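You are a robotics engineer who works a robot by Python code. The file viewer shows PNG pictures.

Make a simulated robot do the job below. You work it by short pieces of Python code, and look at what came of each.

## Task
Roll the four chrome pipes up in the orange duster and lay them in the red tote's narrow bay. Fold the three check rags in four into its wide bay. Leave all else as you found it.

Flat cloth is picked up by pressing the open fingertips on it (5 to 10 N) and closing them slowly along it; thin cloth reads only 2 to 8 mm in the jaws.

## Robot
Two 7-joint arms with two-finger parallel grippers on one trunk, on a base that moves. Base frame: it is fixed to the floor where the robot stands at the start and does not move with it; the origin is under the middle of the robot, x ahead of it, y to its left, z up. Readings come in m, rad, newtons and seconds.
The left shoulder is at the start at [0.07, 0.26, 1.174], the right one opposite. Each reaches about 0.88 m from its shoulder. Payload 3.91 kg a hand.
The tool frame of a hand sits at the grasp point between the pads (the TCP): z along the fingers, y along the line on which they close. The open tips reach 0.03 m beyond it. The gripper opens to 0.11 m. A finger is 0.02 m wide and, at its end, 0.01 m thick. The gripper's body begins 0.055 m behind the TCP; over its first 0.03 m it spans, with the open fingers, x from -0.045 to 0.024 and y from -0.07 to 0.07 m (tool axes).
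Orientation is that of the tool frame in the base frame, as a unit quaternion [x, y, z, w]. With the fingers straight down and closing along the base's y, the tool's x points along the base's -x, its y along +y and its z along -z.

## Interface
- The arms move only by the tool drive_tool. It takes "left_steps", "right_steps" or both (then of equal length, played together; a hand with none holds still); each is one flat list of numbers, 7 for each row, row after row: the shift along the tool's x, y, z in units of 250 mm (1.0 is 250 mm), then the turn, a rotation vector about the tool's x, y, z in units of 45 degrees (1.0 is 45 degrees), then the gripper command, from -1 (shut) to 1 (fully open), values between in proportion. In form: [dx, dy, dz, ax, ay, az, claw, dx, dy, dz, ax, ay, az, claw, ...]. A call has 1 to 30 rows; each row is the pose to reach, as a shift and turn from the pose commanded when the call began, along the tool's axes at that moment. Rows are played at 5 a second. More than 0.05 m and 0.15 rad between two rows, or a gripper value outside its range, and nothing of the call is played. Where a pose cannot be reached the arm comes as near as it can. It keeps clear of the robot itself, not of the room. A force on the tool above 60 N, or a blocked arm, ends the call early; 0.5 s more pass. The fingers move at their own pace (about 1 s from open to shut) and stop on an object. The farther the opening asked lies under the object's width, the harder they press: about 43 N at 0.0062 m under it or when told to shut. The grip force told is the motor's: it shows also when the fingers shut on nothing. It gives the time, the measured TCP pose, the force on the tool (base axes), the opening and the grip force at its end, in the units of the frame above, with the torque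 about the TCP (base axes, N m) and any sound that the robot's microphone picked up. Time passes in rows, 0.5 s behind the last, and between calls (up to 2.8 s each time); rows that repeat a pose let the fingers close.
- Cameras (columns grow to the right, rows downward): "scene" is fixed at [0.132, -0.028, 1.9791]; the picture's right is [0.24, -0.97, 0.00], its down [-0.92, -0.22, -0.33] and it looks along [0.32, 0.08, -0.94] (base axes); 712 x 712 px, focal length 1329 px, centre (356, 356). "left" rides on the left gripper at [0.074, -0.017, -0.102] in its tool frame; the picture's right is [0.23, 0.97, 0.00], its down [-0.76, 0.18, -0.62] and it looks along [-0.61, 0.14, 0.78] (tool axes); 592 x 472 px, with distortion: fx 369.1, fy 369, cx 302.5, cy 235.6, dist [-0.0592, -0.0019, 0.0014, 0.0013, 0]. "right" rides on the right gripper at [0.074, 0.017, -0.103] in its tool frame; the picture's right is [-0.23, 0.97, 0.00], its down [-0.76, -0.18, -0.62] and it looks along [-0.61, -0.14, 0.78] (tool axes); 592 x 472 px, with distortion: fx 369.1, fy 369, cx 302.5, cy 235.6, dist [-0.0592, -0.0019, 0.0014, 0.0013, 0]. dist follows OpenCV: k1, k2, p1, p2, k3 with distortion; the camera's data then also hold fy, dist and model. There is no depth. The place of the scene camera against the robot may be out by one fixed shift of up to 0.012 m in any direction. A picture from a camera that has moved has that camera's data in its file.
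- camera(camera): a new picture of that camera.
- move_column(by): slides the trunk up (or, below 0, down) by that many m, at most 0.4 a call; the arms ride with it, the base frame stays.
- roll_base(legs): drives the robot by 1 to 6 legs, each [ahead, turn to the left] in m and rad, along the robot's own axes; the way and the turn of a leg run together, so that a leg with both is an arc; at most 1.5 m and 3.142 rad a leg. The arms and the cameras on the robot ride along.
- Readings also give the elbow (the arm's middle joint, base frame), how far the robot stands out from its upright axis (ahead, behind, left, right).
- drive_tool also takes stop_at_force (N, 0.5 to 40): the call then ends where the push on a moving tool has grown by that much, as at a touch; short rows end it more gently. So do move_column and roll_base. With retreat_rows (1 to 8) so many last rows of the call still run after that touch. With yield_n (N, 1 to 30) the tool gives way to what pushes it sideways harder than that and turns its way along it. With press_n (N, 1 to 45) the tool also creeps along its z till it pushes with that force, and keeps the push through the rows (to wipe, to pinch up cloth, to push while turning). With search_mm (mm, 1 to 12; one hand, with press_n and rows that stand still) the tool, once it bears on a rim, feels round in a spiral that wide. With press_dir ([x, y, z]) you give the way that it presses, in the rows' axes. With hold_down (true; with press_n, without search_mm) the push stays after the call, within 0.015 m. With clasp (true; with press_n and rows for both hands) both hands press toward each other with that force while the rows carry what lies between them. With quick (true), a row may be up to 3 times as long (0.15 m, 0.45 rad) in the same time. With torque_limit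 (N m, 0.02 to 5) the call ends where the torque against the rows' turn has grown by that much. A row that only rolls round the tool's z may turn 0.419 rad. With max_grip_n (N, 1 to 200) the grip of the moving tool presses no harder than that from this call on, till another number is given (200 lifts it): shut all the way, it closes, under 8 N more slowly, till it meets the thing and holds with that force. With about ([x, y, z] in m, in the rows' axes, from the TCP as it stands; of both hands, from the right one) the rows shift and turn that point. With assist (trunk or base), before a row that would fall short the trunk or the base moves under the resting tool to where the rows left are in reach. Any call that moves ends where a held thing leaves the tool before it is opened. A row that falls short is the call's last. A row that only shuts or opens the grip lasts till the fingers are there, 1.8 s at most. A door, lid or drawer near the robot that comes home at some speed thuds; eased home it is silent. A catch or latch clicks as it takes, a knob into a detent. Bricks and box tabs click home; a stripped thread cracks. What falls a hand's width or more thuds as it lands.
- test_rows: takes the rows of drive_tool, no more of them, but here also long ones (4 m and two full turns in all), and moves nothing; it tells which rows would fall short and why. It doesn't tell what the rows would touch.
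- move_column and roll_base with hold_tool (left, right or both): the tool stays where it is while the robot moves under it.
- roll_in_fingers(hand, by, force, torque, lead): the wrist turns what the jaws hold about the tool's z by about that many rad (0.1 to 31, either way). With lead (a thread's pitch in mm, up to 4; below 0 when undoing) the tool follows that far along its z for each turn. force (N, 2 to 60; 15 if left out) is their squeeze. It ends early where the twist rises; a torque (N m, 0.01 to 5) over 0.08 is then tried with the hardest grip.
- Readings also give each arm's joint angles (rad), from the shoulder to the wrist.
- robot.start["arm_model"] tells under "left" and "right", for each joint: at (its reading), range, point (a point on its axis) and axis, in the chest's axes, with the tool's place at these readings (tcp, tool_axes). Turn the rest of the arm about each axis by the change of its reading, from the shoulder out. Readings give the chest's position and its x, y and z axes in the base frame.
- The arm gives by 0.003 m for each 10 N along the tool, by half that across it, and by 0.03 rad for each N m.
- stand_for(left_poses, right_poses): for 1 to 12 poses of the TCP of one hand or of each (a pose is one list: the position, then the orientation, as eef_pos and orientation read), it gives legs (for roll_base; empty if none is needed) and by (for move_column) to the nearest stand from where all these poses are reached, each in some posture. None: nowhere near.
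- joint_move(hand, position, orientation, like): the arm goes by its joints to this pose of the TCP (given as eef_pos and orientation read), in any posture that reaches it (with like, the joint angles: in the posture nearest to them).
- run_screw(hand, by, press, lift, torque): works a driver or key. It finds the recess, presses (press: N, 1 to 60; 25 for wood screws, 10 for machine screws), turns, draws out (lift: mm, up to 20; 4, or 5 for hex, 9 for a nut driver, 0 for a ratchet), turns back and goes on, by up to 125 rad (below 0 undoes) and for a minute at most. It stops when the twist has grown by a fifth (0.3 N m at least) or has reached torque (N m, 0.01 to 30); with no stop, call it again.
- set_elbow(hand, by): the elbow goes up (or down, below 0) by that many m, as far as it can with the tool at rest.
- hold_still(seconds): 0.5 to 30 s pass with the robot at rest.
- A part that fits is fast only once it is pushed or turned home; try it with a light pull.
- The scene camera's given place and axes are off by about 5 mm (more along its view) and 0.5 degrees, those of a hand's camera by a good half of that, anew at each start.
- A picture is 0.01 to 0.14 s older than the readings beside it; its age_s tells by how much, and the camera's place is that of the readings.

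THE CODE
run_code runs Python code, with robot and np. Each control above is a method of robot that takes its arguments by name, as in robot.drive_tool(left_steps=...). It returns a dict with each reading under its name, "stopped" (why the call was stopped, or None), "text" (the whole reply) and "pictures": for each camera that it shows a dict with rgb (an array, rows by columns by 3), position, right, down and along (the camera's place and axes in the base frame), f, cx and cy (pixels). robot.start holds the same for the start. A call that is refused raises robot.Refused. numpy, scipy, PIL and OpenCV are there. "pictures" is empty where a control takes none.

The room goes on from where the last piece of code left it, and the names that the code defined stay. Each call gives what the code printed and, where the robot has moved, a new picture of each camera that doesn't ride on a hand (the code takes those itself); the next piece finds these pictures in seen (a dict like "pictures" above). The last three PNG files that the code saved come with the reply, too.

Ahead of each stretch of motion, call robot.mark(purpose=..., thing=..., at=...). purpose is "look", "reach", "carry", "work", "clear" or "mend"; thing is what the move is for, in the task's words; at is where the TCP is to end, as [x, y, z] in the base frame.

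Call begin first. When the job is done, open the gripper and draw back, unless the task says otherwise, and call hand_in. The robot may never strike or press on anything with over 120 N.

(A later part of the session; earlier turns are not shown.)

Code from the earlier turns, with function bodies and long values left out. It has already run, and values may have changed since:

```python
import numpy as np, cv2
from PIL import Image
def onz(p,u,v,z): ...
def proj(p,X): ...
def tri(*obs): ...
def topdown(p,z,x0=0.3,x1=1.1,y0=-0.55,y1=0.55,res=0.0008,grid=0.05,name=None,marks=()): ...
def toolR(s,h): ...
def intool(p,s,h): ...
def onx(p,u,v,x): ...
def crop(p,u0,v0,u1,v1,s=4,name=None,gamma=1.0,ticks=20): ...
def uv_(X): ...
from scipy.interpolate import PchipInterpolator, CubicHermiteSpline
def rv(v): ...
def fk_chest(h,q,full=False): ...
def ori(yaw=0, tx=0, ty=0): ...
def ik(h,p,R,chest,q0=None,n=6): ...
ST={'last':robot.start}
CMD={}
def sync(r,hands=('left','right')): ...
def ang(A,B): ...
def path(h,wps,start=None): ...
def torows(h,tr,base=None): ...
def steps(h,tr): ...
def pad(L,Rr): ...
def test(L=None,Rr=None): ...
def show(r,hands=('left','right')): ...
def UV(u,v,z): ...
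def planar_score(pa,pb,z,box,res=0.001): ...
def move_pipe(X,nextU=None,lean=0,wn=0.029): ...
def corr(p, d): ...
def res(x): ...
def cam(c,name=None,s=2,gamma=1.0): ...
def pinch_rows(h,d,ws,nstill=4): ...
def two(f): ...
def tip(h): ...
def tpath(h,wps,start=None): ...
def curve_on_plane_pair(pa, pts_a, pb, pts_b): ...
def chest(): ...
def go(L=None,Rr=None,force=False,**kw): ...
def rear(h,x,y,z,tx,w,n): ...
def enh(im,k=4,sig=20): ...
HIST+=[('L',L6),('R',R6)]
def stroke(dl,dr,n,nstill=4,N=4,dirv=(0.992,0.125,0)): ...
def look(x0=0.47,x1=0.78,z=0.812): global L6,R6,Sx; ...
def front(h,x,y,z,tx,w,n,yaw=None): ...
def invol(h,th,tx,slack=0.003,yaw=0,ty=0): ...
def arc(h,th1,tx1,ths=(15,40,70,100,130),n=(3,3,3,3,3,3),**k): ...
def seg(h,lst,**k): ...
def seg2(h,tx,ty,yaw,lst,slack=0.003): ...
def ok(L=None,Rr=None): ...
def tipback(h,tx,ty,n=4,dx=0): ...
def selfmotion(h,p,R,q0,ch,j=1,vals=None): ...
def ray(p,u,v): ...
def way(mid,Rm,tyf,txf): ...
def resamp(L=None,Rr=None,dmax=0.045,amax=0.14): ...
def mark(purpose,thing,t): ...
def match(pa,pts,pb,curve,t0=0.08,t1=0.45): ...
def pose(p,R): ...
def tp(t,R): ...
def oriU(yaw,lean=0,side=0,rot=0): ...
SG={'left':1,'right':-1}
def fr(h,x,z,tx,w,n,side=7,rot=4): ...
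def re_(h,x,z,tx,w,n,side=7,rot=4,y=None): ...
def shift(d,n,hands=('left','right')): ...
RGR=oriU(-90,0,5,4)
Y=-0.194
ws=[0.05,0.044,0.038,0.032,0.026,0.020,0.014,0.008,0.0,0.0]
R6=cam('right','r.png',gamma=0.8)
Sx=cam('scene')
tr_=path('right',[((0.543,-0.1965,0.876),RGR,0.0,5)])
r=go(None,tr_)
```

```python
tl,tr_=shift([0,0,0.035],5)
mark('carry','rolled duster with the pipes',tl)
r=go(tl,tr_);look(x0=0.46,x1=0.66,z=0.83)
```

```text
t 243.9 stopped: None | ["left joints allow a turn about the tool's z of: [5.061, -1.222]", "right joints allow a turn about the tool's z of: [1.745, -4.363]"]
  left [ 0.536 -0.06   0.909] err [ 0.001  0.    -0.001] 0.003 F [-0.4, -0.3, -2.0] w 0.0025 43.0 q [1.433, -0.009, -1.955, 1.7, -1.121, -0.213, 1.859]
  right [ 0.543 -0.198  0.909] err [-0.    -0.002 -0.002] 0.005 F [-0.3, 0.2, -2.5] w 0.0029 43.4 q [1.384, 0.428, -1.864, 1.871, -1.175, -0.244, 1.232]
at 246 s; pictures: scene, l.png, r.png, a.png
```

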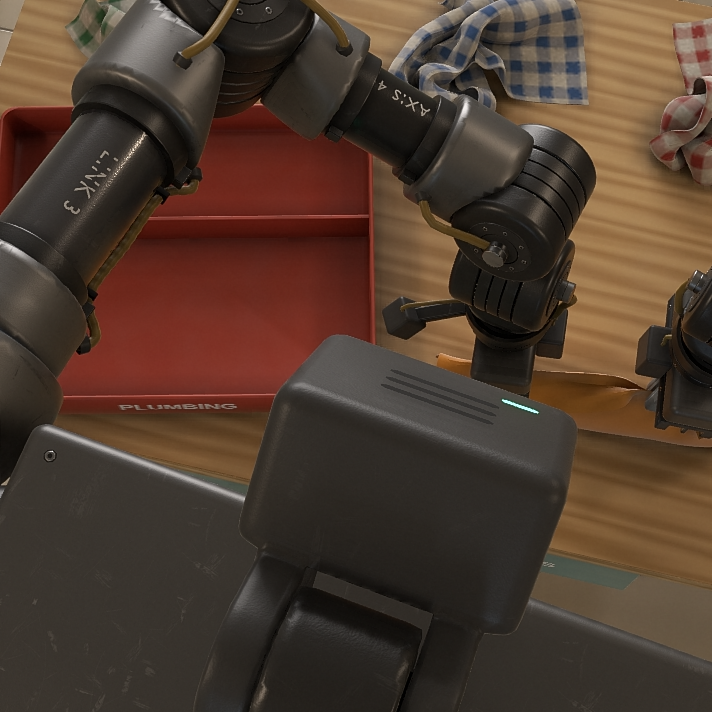

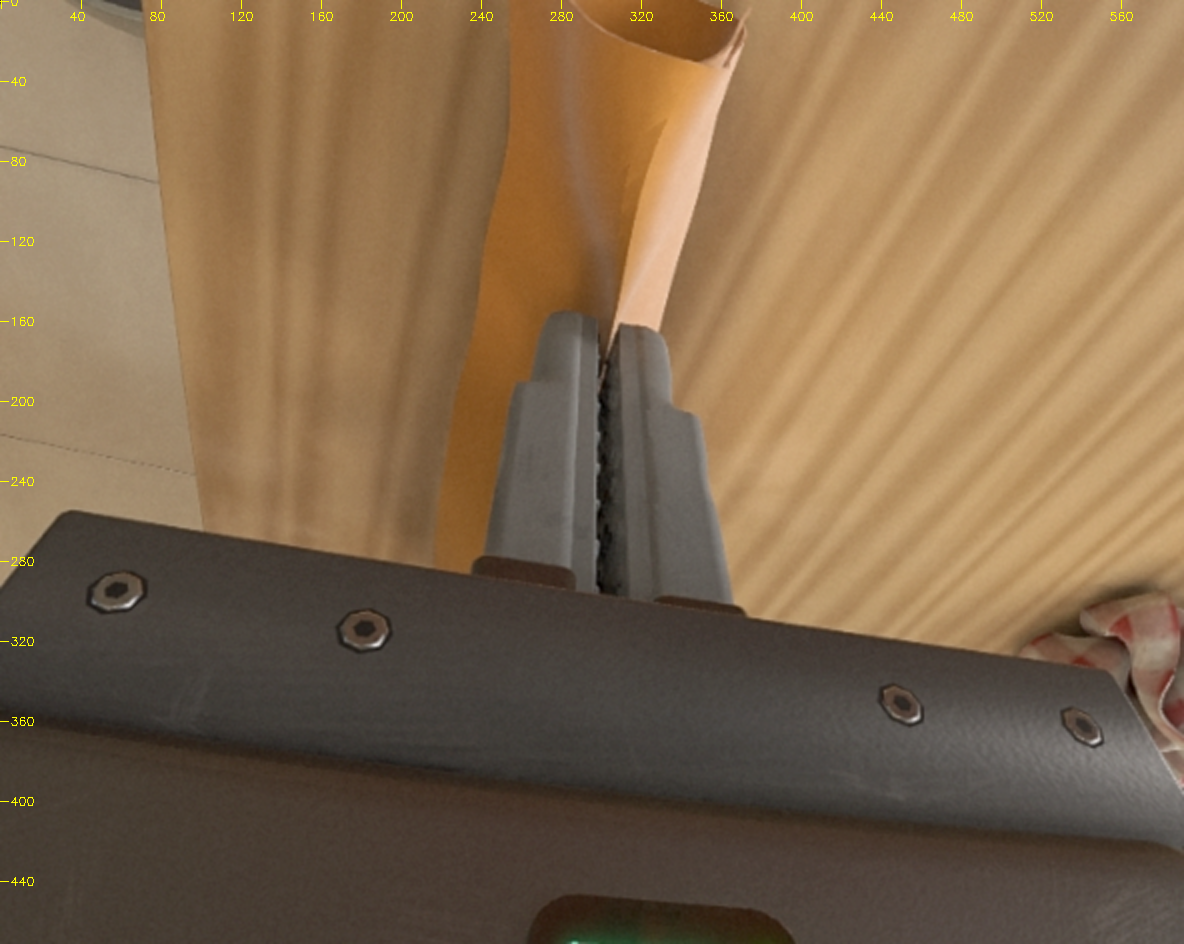

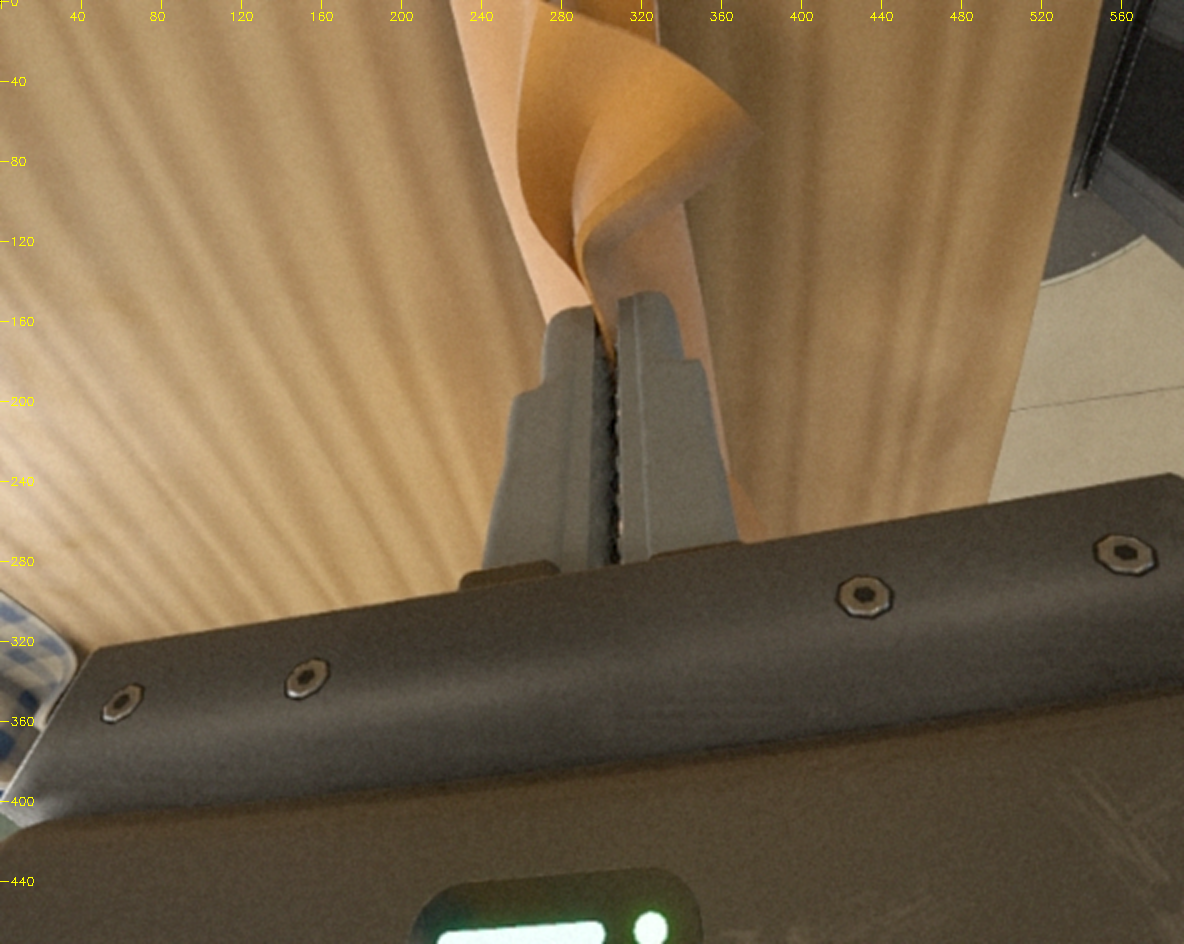

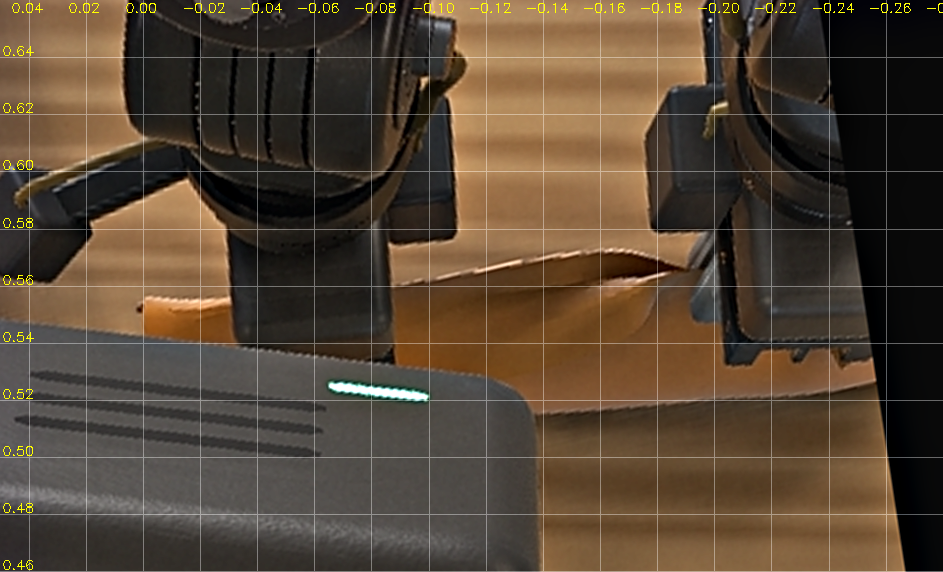

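```python
print({k:v for k,v in robot.start.items() if 'stands' in k}, ST['last']['stands out'],ST['last']['robot x, y, heading'])
tL,tR=tip('left'),tip('right');MID=(tL+tR)/2;HALF=np.linalg.norm(tL-tR)/2;A0=np.degrees(np.arctan2(-(tL-tR)[0],(tL-tR)[1]));print(MID,HALF,A0)
def pair(c,a,side=5):
    v=np.array([-np.sin(np.radians(a)),np.cos(np.radians(a)),0]);c=np.array(c,float)
    return (c+HALF*v,oriU(90,0,-side,a+1)),(c-HALF*v,oriU(-90,0,side,a+1))
cp,cy=chest()
for turn in(0.3,0.4,0.5,0.6):
  for dz in(0,-0.1,-0.17):
    res=[]
    for z in(0.955,0.826):
        for h,(t,R) in zip(('left','right'),pair(UV(0.727,0.104,z),13.8,8)):
            e,q=ik(h,tp(t,R),R,(cp+[0,0,dz],cy+turn),ST['last'][h+'_joint angles'],n=2);res.append((round(float(e),3),round(float(q[3]),2),round(float(q[1]),2)))
    print(turn,dz,res)
Image.fromarray(topdown(R6,0.3,x0=-0.1,x1=0.6,y0=-0.6,y1=0.4,res=0.001,grid=0.1)).save('a.png')
```

```text
{'stands out': [0.6, 0.28, 0.55, 0.41]} [0.52, 0.28, 0.32, 0.46] [0.1183, -0.0029, -0.098]
[ 0.539 -0.128  0.881] 0.06548693610014013 3.0444703742026444
0.3 0 [(0.0, 1.32, 0.5), (0.035, 0.73, -0.38), (0.0, 1.03, 0.41), (0.151, 0.56, -0.38)]
0.3 -0.1 [(0.0, 1.41, 0.51), (0.001, 0.84, -0.38), (0.0, 1.27, 0.49), (0.053, 0.7, -0.38)]
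0.3 -0.17 [(0.0, 1.41, 0.5), (0.0, 0.9, -0.38), (0.0, 1.37, 0.51), (0.016, 0.78, -0.38)]
0.4 0 [(0.0, 1.17, 0.32), (0.0, 0.74, -0.22), (0.0, 0.83, 0.21), (0.0, 0.48, -0.37)]
0.4 -0.1 [(0.0, 1.26, 0.33), (0.0, 0.89, -0.18), (0.0, 1.11, 0.31), (0.0, 0.67, -0.24)]
0.4 -0.17 [(0.0, 1.26, 0.32), (0.0, 0.9, -0.2), (0.0, 1.21, 0.33), (0.0, 0.82, -0.19)]
0.5 0 [(0.0, 0.99, 0.12), (0.0, 0.98, -0.01), (0.0, 0.61, -0.02), (0.0, 0.62, -0.14)]
0.5 -0.1 [(0.0, 1.09, 0.15), (0.0, 1.1, 0.01), (0.0, 0.94, 0.11), (0.0, 0.92, -0.03)]
0.5 -0.17 [(0.0, 1.08, 0.13), (0.0, 1.11, -0.0), (0.0, 1.05, 0.14), (0.0, 1.05, 0.0)]
0.6 0 [(0.0, 0.73, -0.09), (0.0, 1.17, 0.17), (0.0, 0.38, -0.25), (0.0, 0.82, 0.08)]
0.6 -0.1 [(0.0, 0.86, -0.06), (0.0, 1.28, 0.18), (0.0, 0.65, -0.12), (0.0, 1.11, 0.16)]
0.6 -0.17 [(0.0, 0.87, -0.08), (0.0, 1.27, 0.17), (0.0, 0.81, -0.07), (0.0, 1.23, 0.18)]
at 246 s; pictures: a.png
```

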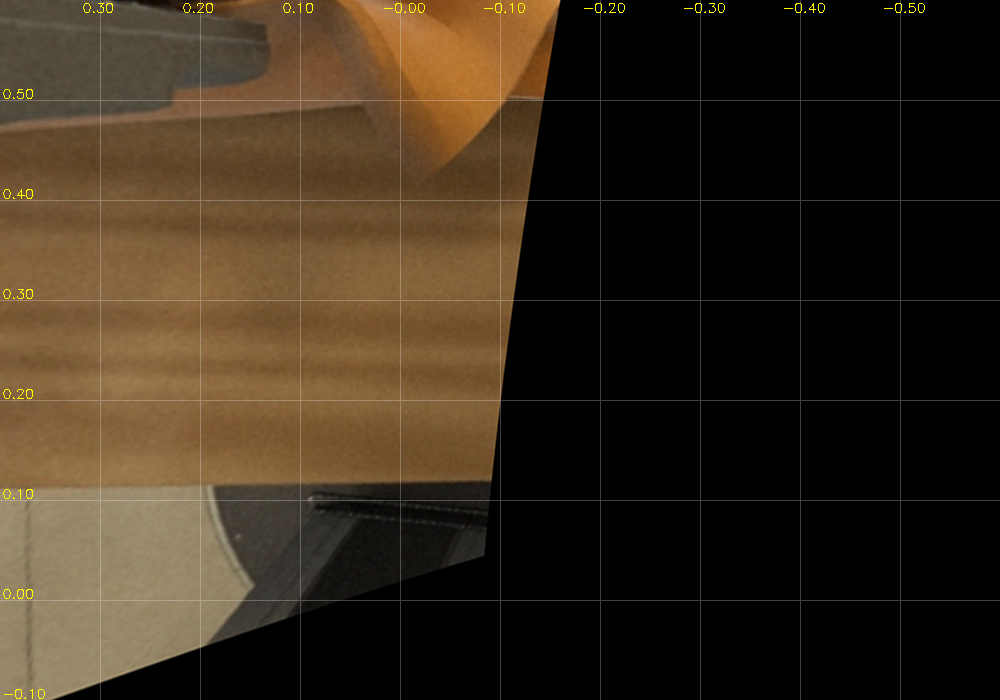

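```python
def pairpath(wps):
    """wps: (centre, yaw deg, side lean, rows): both fingertips keep their distance"""
    tL,tR=tip('left'),tip('right');c0=(tL+tR)/2;a0=np.degrees(np.arctan2(-(tL-tR)[0],(tL-tR)[1]))
    T=np.r_[0,np.cumsum([w[3] for w in wps])];Y=np.array([np.r_[c0,a0,ST.get('side',5)]]+[np.r_[w[0],w[1],w[2]] for w in wps])
    d=PchipInterpolator(T,Y).derivative()(T);d[0]=0.3*(Y[1]-Y[0])/(T[1]-T[0]);d[-1]=0.1*(Y[-1]-Y[-2])/(T[-1]-T[-2])
    Z=CubicHermiteSpline(T,Y,d)(np.arange(1,T[-1]+1));L=[];Rr=[]
    for z in Z:
        (a,Ra),(b,Rb)=pair(z[:3],z[3],z[4]);L.append((tp(a,Ra),Ra,CMD['left'][2]));Rr.append((tp(b,Rb),Rb,CMD['right'][2]))
    return L,Rr
B0=np.array([0.1183,-0.0029,0]);TURN=0.5
tgt=UV(0.733,0.104,0.958);pre=B0+rv([0,0,-TURN])@(tgt-B0);print(tgt,pre)
tl,tr_=pairpath([((0.575,-0.115,0.935),0,6,5),(pre,13.8-np.degrees(TURN),7,10)]);ST['side']=7
robot.mark(purpose='carry',thing='rolled duster with the pipes',at=[float(a) for a in np.round(tgt+[0,0,0.03],3)])
r=go(tl,tr_)
assert not r['stopped'] and r['left_contact_force'][2]+r['right_contact_force'][2]<-2.5
r=robot.roll_base(legs=[[0.0,TURN]]);ST['last']=r;sync(r);show(r,('left','right'));print(r['robot x, y, heading'],r['chest position'])
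print(uv_(tip('left')),uv_(tip('right')))
L6=cam('left','l.png',gamma=0.8);R6=cam('right','r.png',gamma=0.8)
```

```text
[0.687 0.276 0.958] [ 0.751 -0.031  0.958]
t 249.3 stopped: None | ["left joints allow a turn about the tool's z of: [4.189, -2.443]", "right joints allow a turn about the tool's z of: [2.094, -4.712]"]
  left [0.769 0.037 0.986] err [ 0.001  0.001 -0.002] 0.006 F [-0.9, -0.5, -1.8] w 0.0025 42.8 q [1.621, 0.082, -2.1, 0.99, -1.052, 0.403, 0.866]
  right [ 0.734 -0.1    0.987] err [ 0.    -0.002 -0.001] 0.008 F [0.3, 0.8, -2.4] w 0.0029 42.7 q [1.525, -0.017, -1.819, 0.944, -1.225, 0.159, 1.138]
t 251.7 stopped: None | []
  left [0.67  0.343 0.986] err [0. 0. 0.] 0.0 F [-0.5, -0.7, -1.6] w 0.0025 42.4 q [1.621, 0.082, -2.1, 0.988, -1.054, 0.405, 0.862]
  right [0.704 0.205 0.987] err [0. 0. 0.] 0.0 F [-0.3, 1.0, -2.0] w 0.0029 43.0 q [1.525, -0.017, -1.817, 0.942, -1.229, 0.161, 1.136]
[0.1221, -0.0088, 0.39] [0.1215, -0.0048, 1.3255]
[0.732 0.17  0.956] [0.733 0.035 0.957]
at 252 s; pictures: scene, l.png, r.png
```

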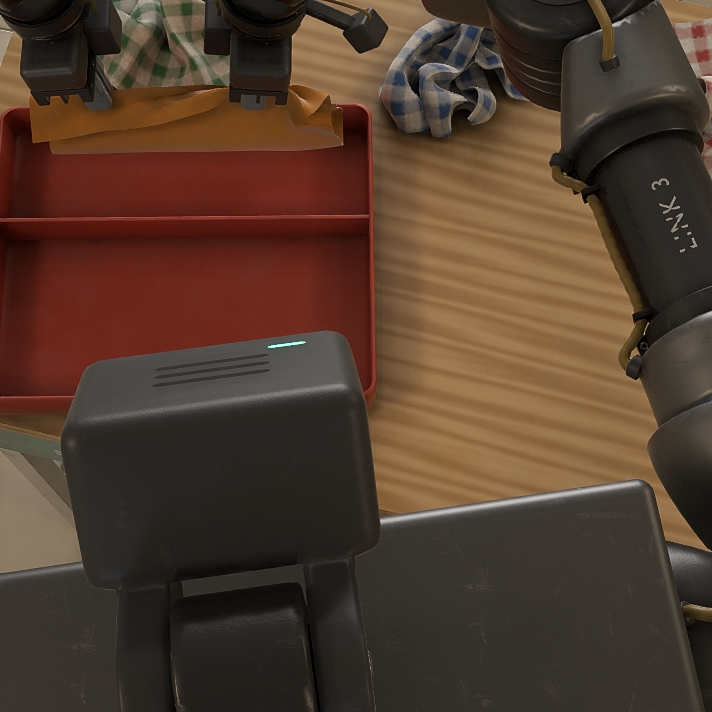

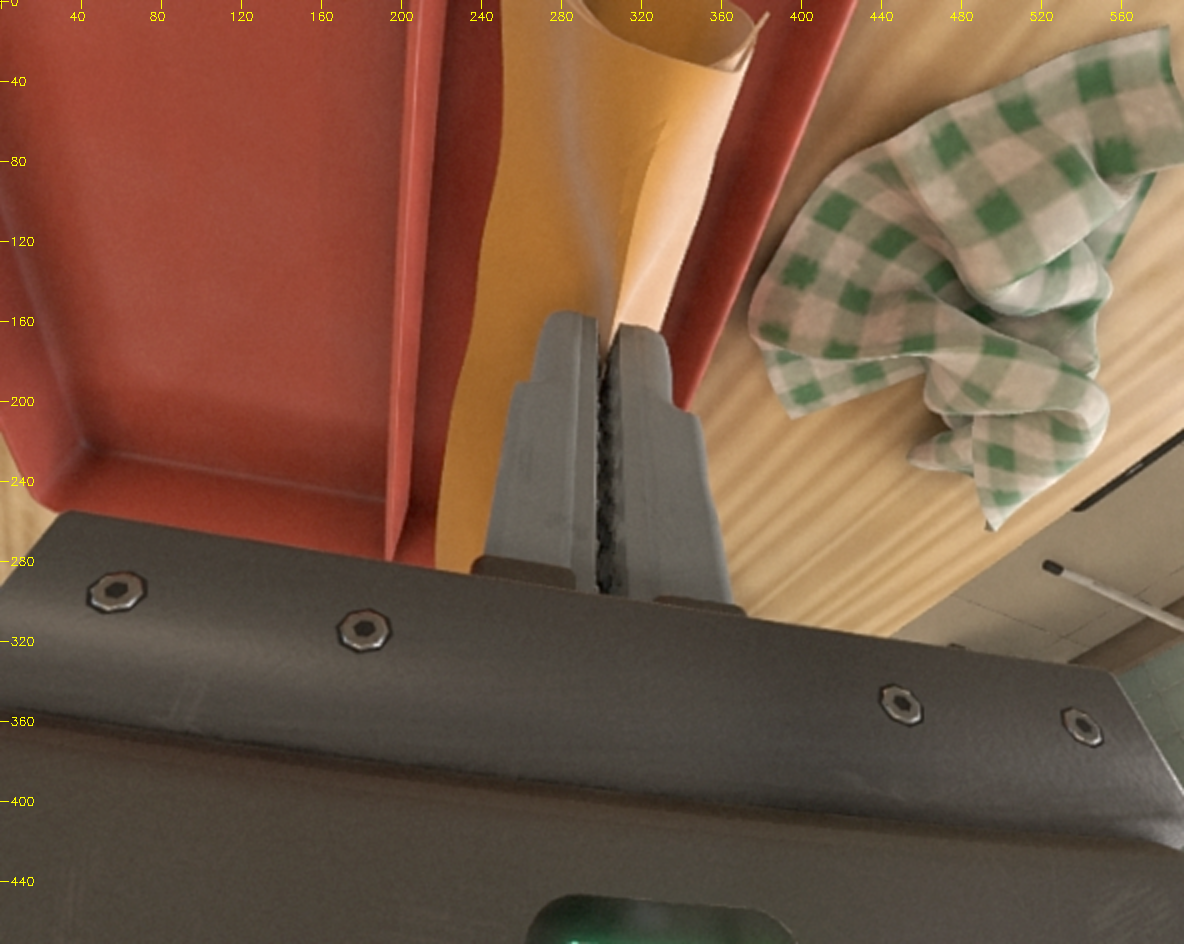

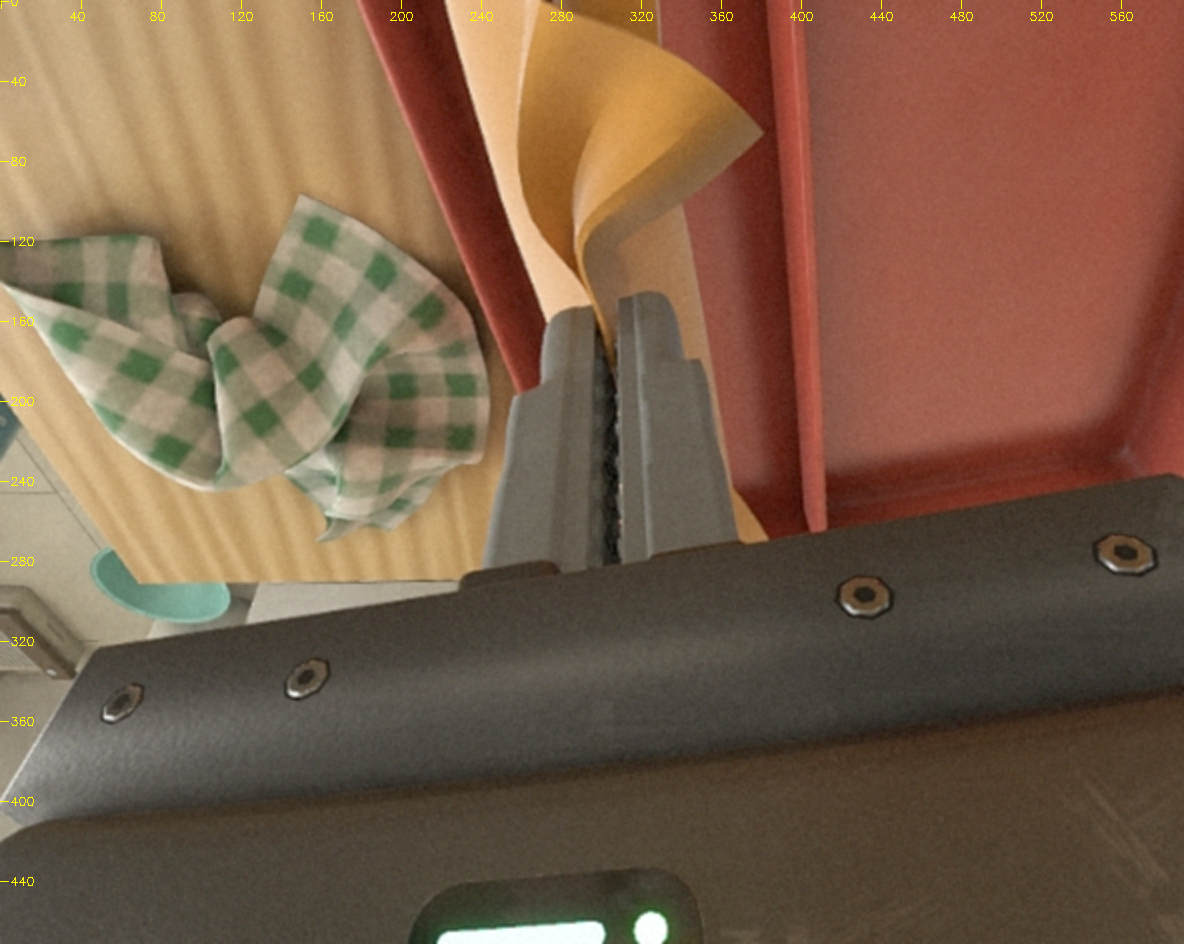

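```python
GL,GR,GS=L6,R6,cam('scene')
robot.mark(purpose='carry',thing='rolled duster with the pipes',at=[0.687,0.274,0.881])
r=robot.move_column(by=-0.105);ST['last']=r;sync(r);show(r,('left','right'))
def topuv(p,z,u0=0.46,u1=0.82,v0=-0.11,v1=0.32,res=0.0004,grid=0.02):
    q=dict(p);M=np.stack([U_,V_,[0,0,1.]]) 
    for k in('position','right','down','along'): q[k]=M@np.array(p[k],float)
    return topdown(q,z,x0=u0,x1=u1,y0=v0,y1=v1,res=res,grid=grid)
U_=np.array([0.9711,0.2385,0]);V_=np.array([-0.2385,0.9711,0])
def lookt(z=0.825,**k):
    global L6,R6,Sx
    L6=cam('left','l.png',gamma=0.8);R6=cam('right','r.png',gamma=0.8);HIST.extend([('L',L6),('R',R6)]);Sx=cam('scene')
    Image.fromarray(enh(topuv(Sx,z,**k),2)).save('a.png')
lookt(u0=0.62)
```

```text
t 254.0 stopped: None | []
  left [0.669 0.342 0.883] err [0. 0. 0.] 0.0 F [-0.3, -0.6, -0.3] w 0.0025 42.8 q [1.618, 0.082, -2.093, 0.984, -1.061, 0.4, 0.857]
  right [0.703 0.204 0.883] err [0. 0. 0.] 0.0 F [-0.3, 0.4, -0.6] w 0.0029 43.0 q [1.522, -0.017, -1.81, 0.941, -1.23, 0.154, 1.133]
at 254 s; pictures: scene, l.png, r.png, a.png
```

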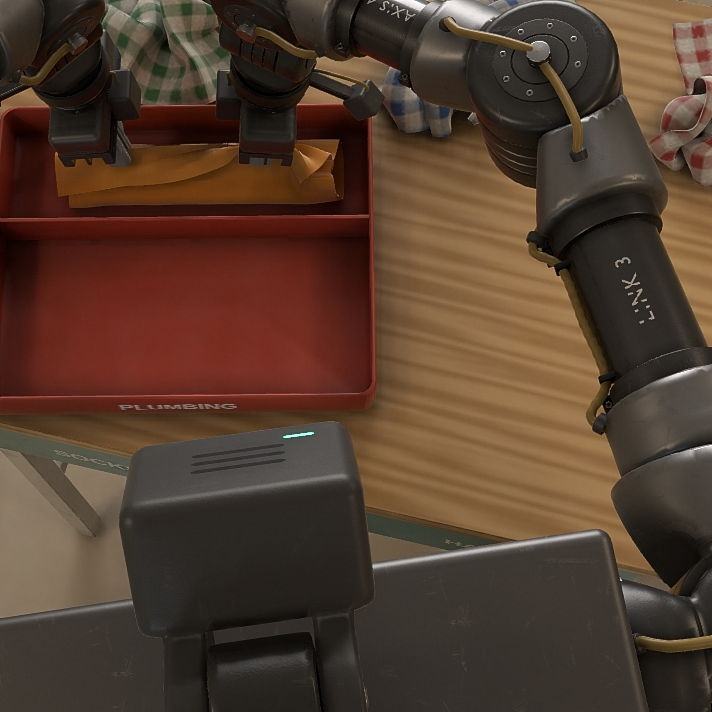

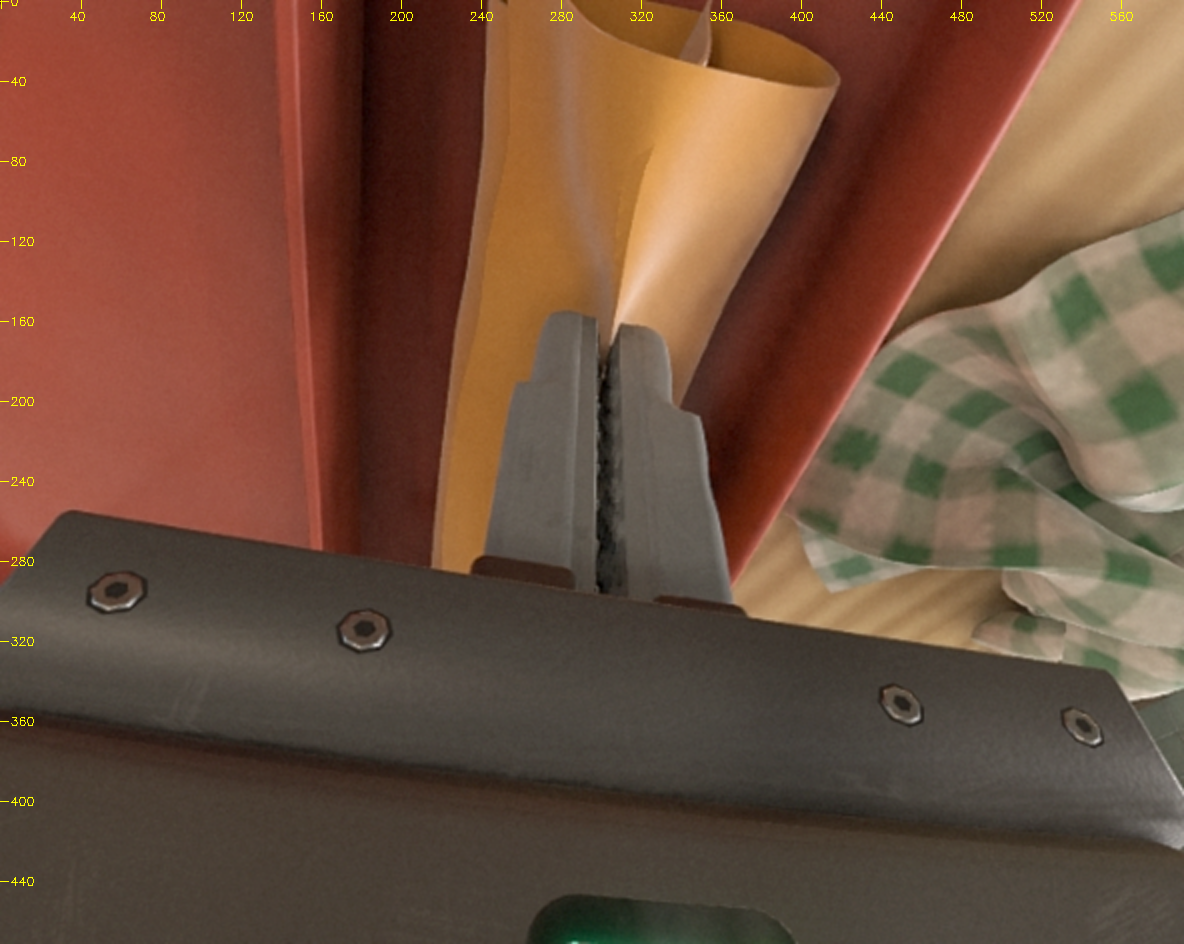

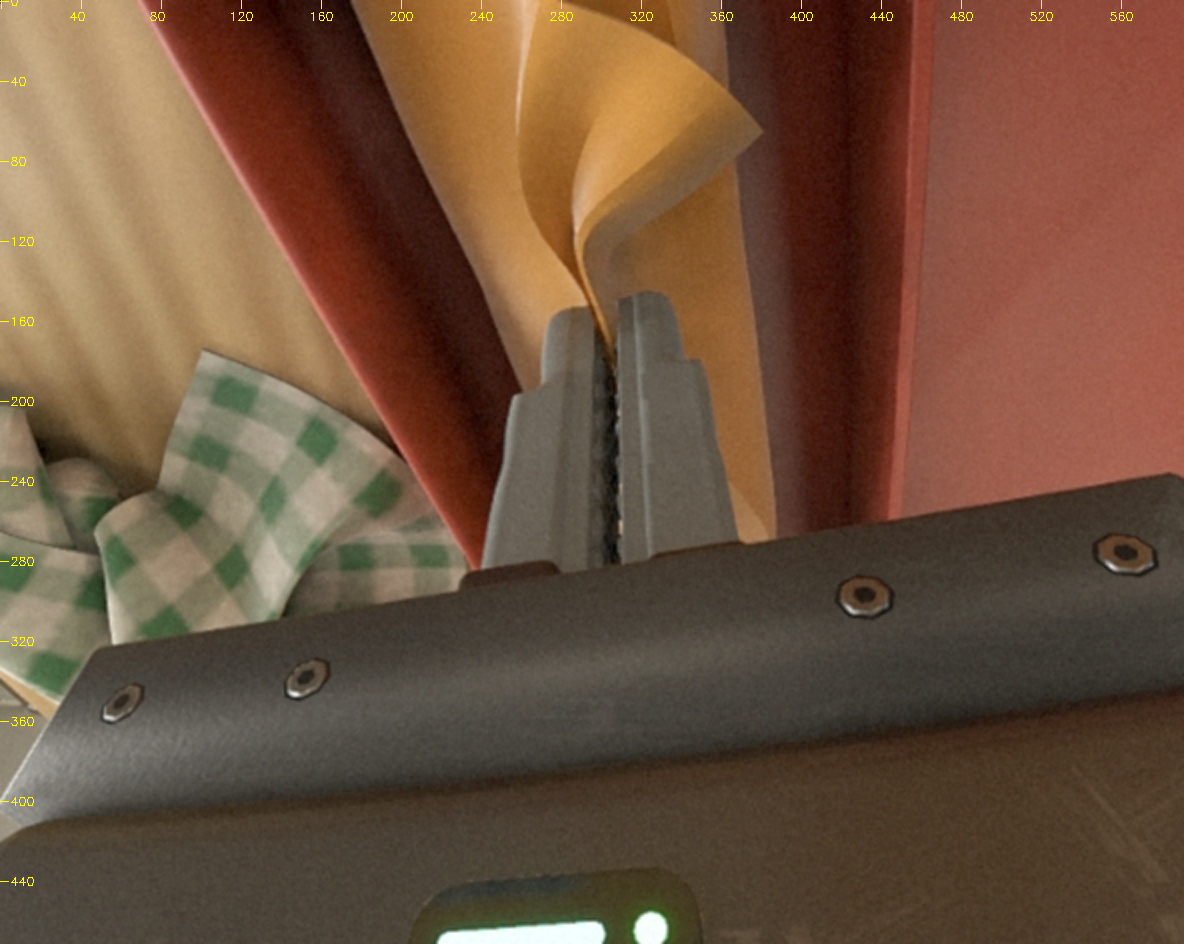

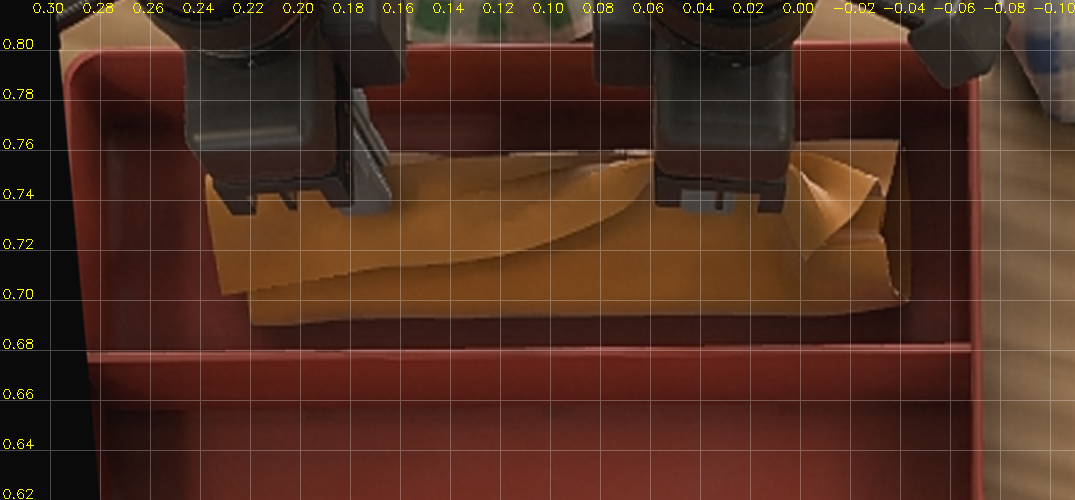

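```python
def hp(h,u,z,w,n,v=None,lean=0,side=7):
    v={'left':0.169,'right':0.035}[h] if v is None else v
    return (UV(u,v,z),oriU(90*SG[h],lean,-side*SG[h],14.3),w,n)
T={}
for h in('left','right'):
    t=tpath(h,[hp(h,0.724,0.846,0.0,2)])
    t+=tpath(h,[hp(h,0.716,0.846,0.022,3),hp(h,0.712,0.875,0.026,3),hp(h,0.716,0.895,0.026,2)],start=t[-1]);T[h]=t
mark('clear','rolled duster with the pipes',T['left'])
r=go(T['left'],T['right']);lookt(u0=0.62)
```

```text
t 256.7 stopped: None | ["left joints allow a turn about the tool's z of: [4.189, -2.269]", "right joints allow a turn about the tool's z of: [1.745, -4.712]"]
  left [0.655 0.339 0.924] err [ 0.001  0.001 -0.001] 0.005 F [-0.8, -0.2, -0.6] w 0.0263 0.0 q [1.696, 0.148, -2.03, 1.143, -1.119, 0.37, 0.906]
  right [0.688 0.201 0.923] err [ 0.     0.    -0.002] 0.002 F [-0.3, 0.1, -0.4] w 0.0245 0.1 q [1.625, 0.016, -1.845, 1.115, -1.23, 0.204, 1.276]
at 257 s; pictures: scene, l.png, r.png, a.png
```

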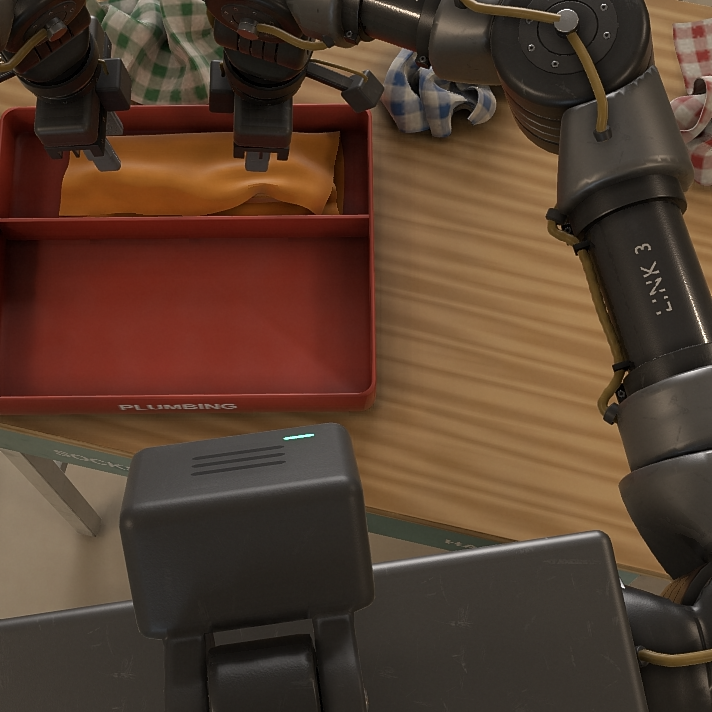

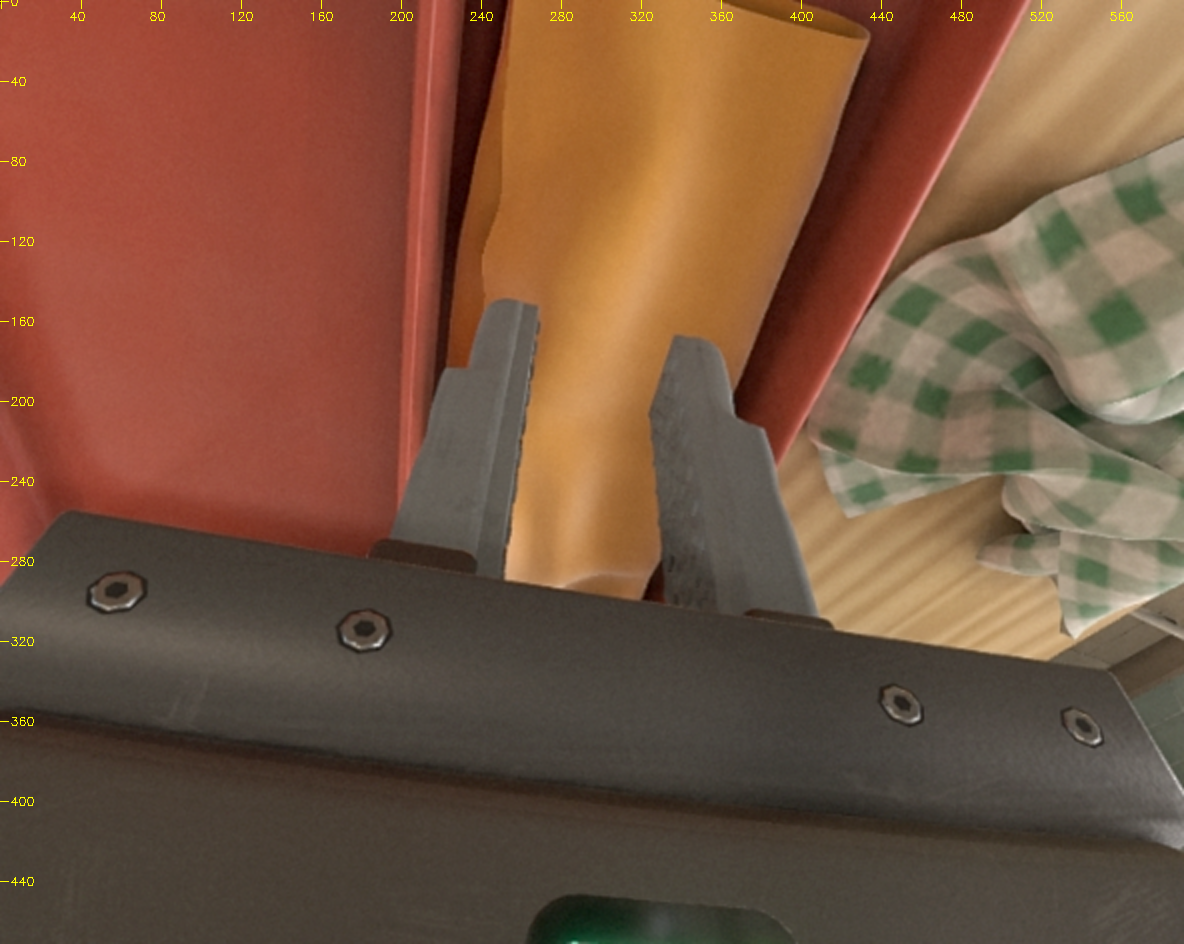

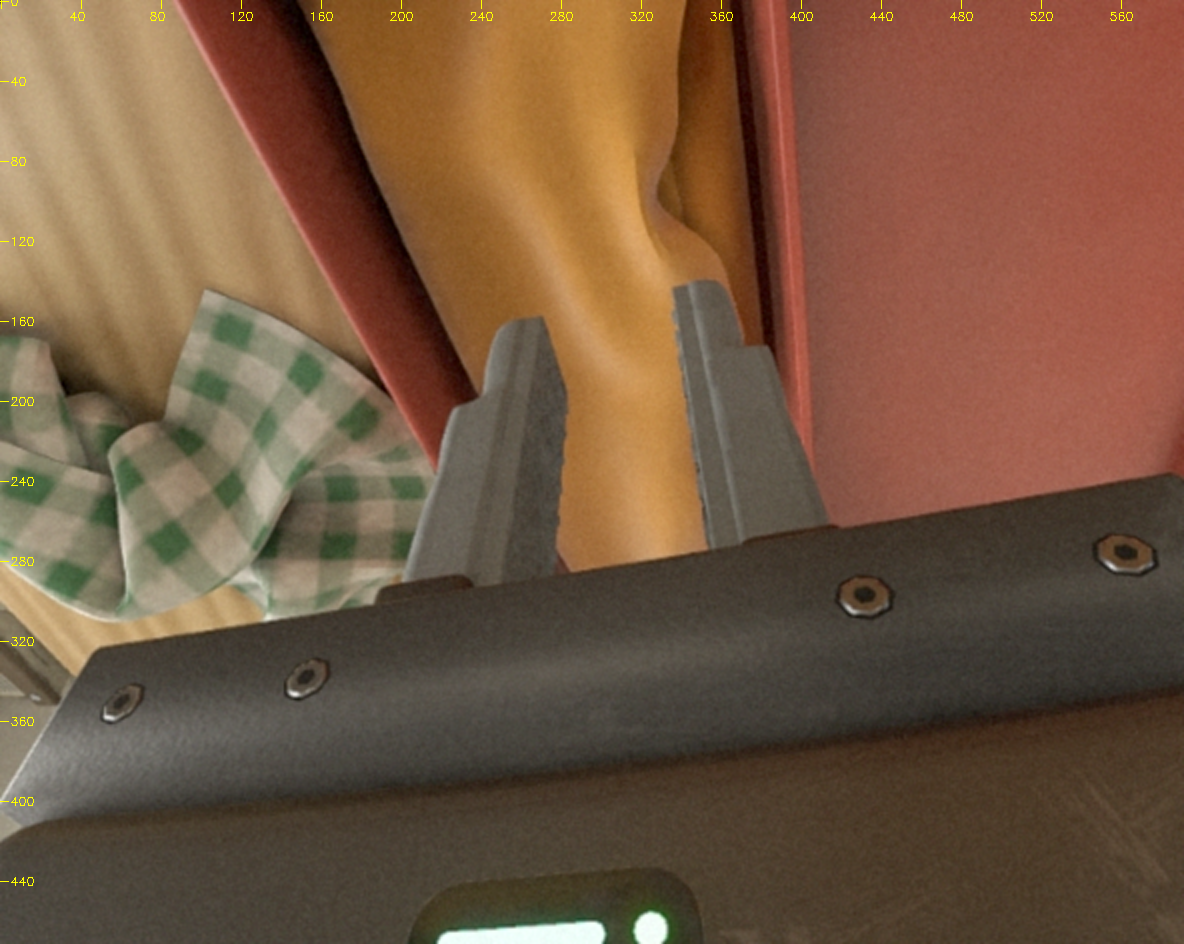

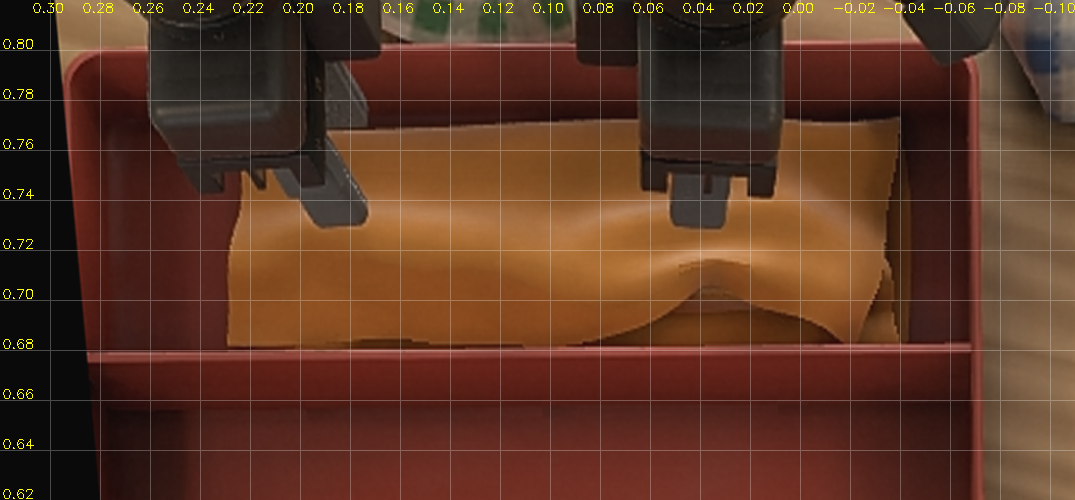

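```python
A=topuv(L6,0.825,u0=0.65,u1=0.80,v0=0.02,v1=0.27,res=0.00025);B=topuv(R6,0.825,u0=0.65,u1=0.80,v0=-0.06,v1=0.19,res=0.00025)
Image.fromarray(enh(np.vstack([A,B]),3)).save('l.png')
im=crop(Sx,40,110,360,240,s=4,gamma=0.7);Image.fromarray(enh(im,3)).save('a.png')
P=match(R6,[(341,10),(338,60),(327,100),(345,115),(360,135)],Sx,[(190,214.5),(215,210),(235,203),(255,194),(275,196),(300,203),(320,214)],0.1,0.35)
print(np.array([uv_(p) for p in P]))
P=match(L6,[(253,10),(250,60),(248,100),(241,135)],Sx,[(59,215),(100,213),(120,211),(140,213),(190,214.5)],0.1,0.35)
print(np.array([uv_(p) for p in P]))
```

```text
(341, 10) [0.672 0.161 0.83 ] [301. 204.] 0.1
(338, 60) [0.672 0.183 0.834] [279. 197.] 0.1
(327, 100) [0.675 0.208 0.823] [255. 194.] 0.1
(345, 115) [0.666 0.212 0.833] [248. 197.] 0.1
(360, 135) [0.656 0.225 0.832] [233. 204.] 0.1
[[ 0.691 -0.004  0.83 ]
 [ 0.696  0.017  0.834]
 [ 0.705  0.041  0.823]
 [ 0.697  0.047  0.833]
 [ 0.69   0.062  0.832]]
(253, 10) [0.612 0.368 0.826] [ 77. 214.] 0.1
(250, 60) [0.62  0.345 0.825] [102. 213.] 0.0
(248, 100) [0.627 0.324 0.824] [126. 212.] 0.0
(241, 135) [0.631 0.301 0.822] [150. 213.] 0.1
[[0.682 0.211 0.826]
 [0.684 0.187 0.825]
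 [0.686 0.165 0.824]
 [0.685 0.142 0.822]]
at 257 s; pictures: l.png, a.png
```

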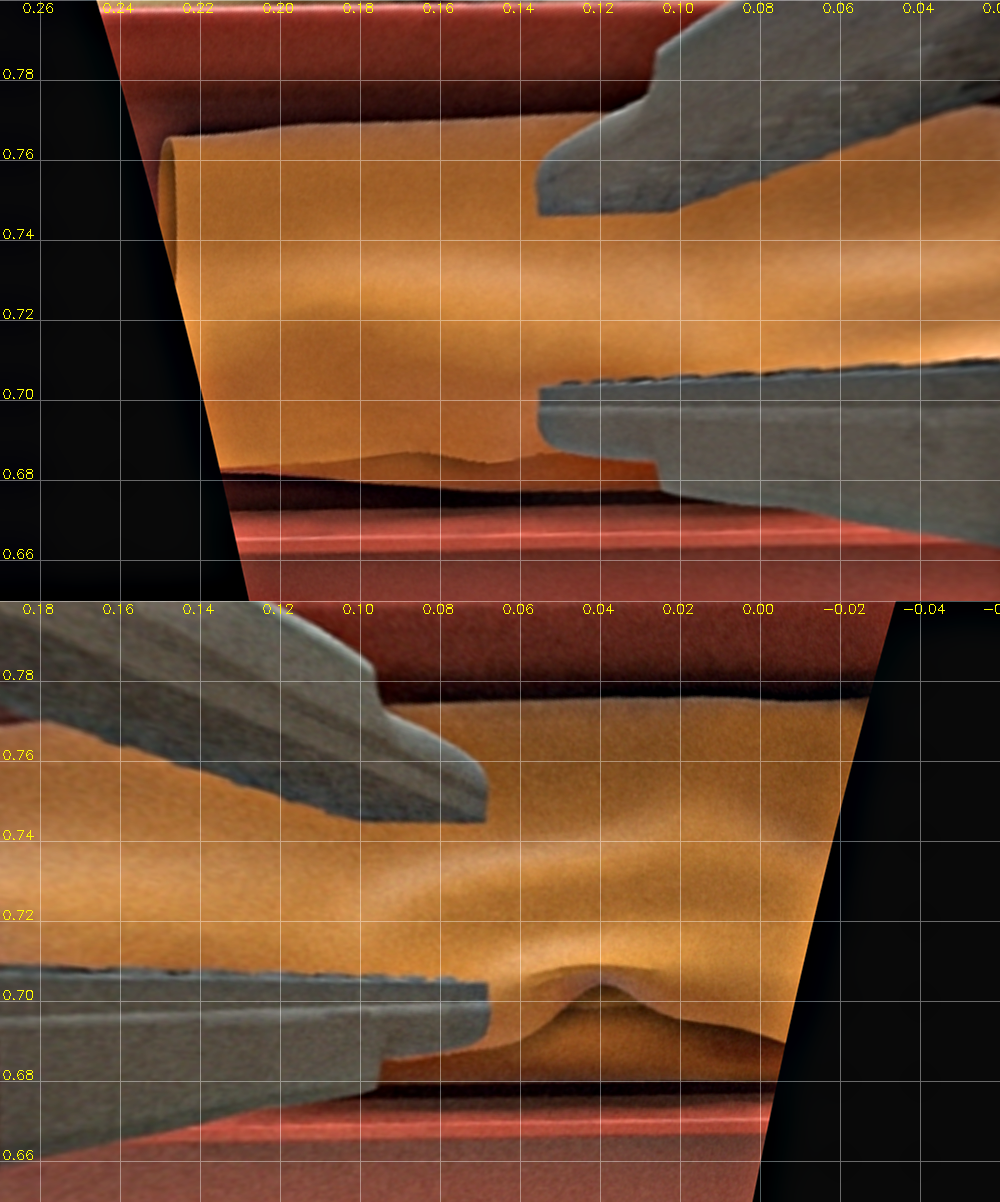

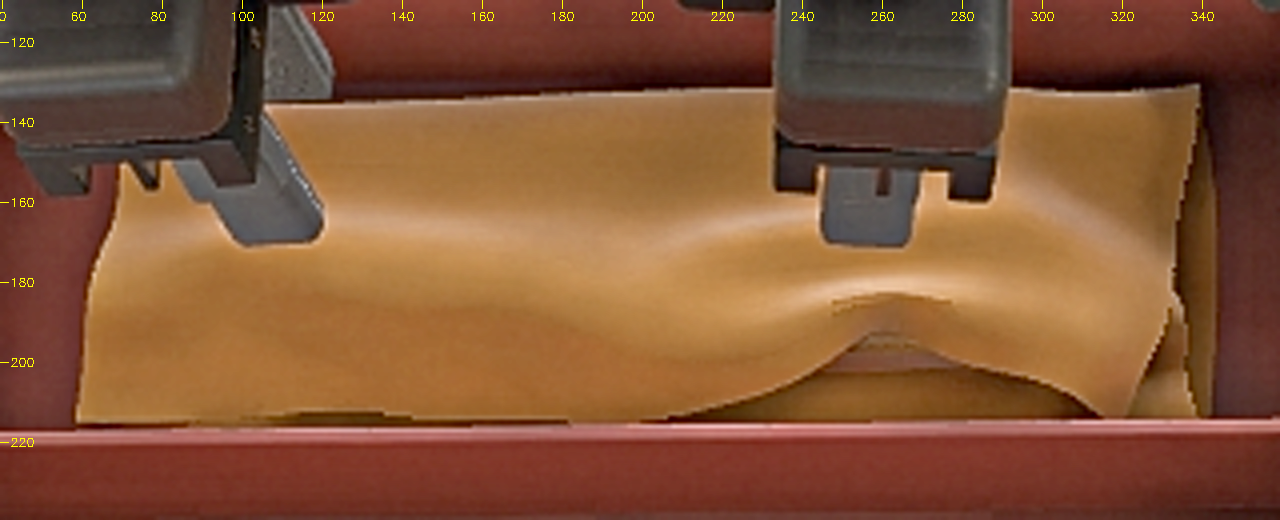

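```python
print('cams',uv_(np.array(L6['position'])),uv_(np.array(R6['position'])))
a=crop(R6,300,0,430,200,s=5,gamma=0.7);Image.fromarray(enh(a,2)).save('r.png')
for v in(20,80,140):
    row=R6['rgb'][v-2:v+3].astype(float).mean(0);u=np.arange(360,410);print(v,[(int(k),int(row[k,0])) for k in u[::2]])
for u,v in[(385,20),(390,80),(396,140),(368,20),(374,80)]: print(u,v,uv_(onz(R6,u,v,0.85)),uv_(onz(R6,u,v,0.804)))
print(uv_(onz(Sx,200,215.5,0.85)),uv_(onz(Sx,200,219,0.85)),uv_(onz(Sx,200,106,0.85)))
```

```text
cams [0.699 0.26  1.018] [ 0.704 -0.051  1.017]
20 [(360, 88), (362, 86), (364, 77), (366, 58), (368, 30), (370, 27), (372, 34), (374, 56), (376, 66), (378, 93), (380, 108), (382, 126), (384, 143), (386, 172), (388, 143), (390, 139), (392, 137), (394, 116), (396, 101), (398, 97), (400, 98), (402, 99), (404, 100), (406, 103), (408, 106)]
80 [(360, 113), (362, 105), (364, 97), (366, 89), (368, 83), (370, 78), (372, 53), (374, 23), (376, 22), (378, 25), (380, 55), (382, 57), (384, 73), (386, 101), (388, 125), (390, 150), (392, 166), (394, 150), (396, 146), (398, 116), (400, 107), (402, 103), (404, 106), (406, 110), (408, 109)]
140 [(360, 128), (362, 136), (364, 110), (366, 92), (368, 92), (370, 89), (372, 87), (374, 84), (376, 81), (378, 58), (380, 26), (382, 27), (384, 35), (386, 61), (388, 65), (390, 89), (392, 124), (394, 146), (396, 169), (398, 155), (400, 153), (402, 121), (404, 107), (406, 108), (408, 109)]
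385 20 [ 0.675 -0.001  0.85 ] [0.668 0.013 0.804]
390 80 [0.675 0.025 0.85 ] [0.667 0.046 0.804]
396 140 [0.674 0.058 0.85 ] [0.665 0.088 0.804]
368 20 [ 0.682 -0.002  0.85 ] [0.676 0.011 0.804]
374 80 [0.682 0.024 0.85 ] [0.676 0.044 0.804]
[0.669 0.09  0.85 ] [0.666 0.09  0.85 ] [0.786 0.095 0.85 ]
at 257 s; pictures: r.png
```

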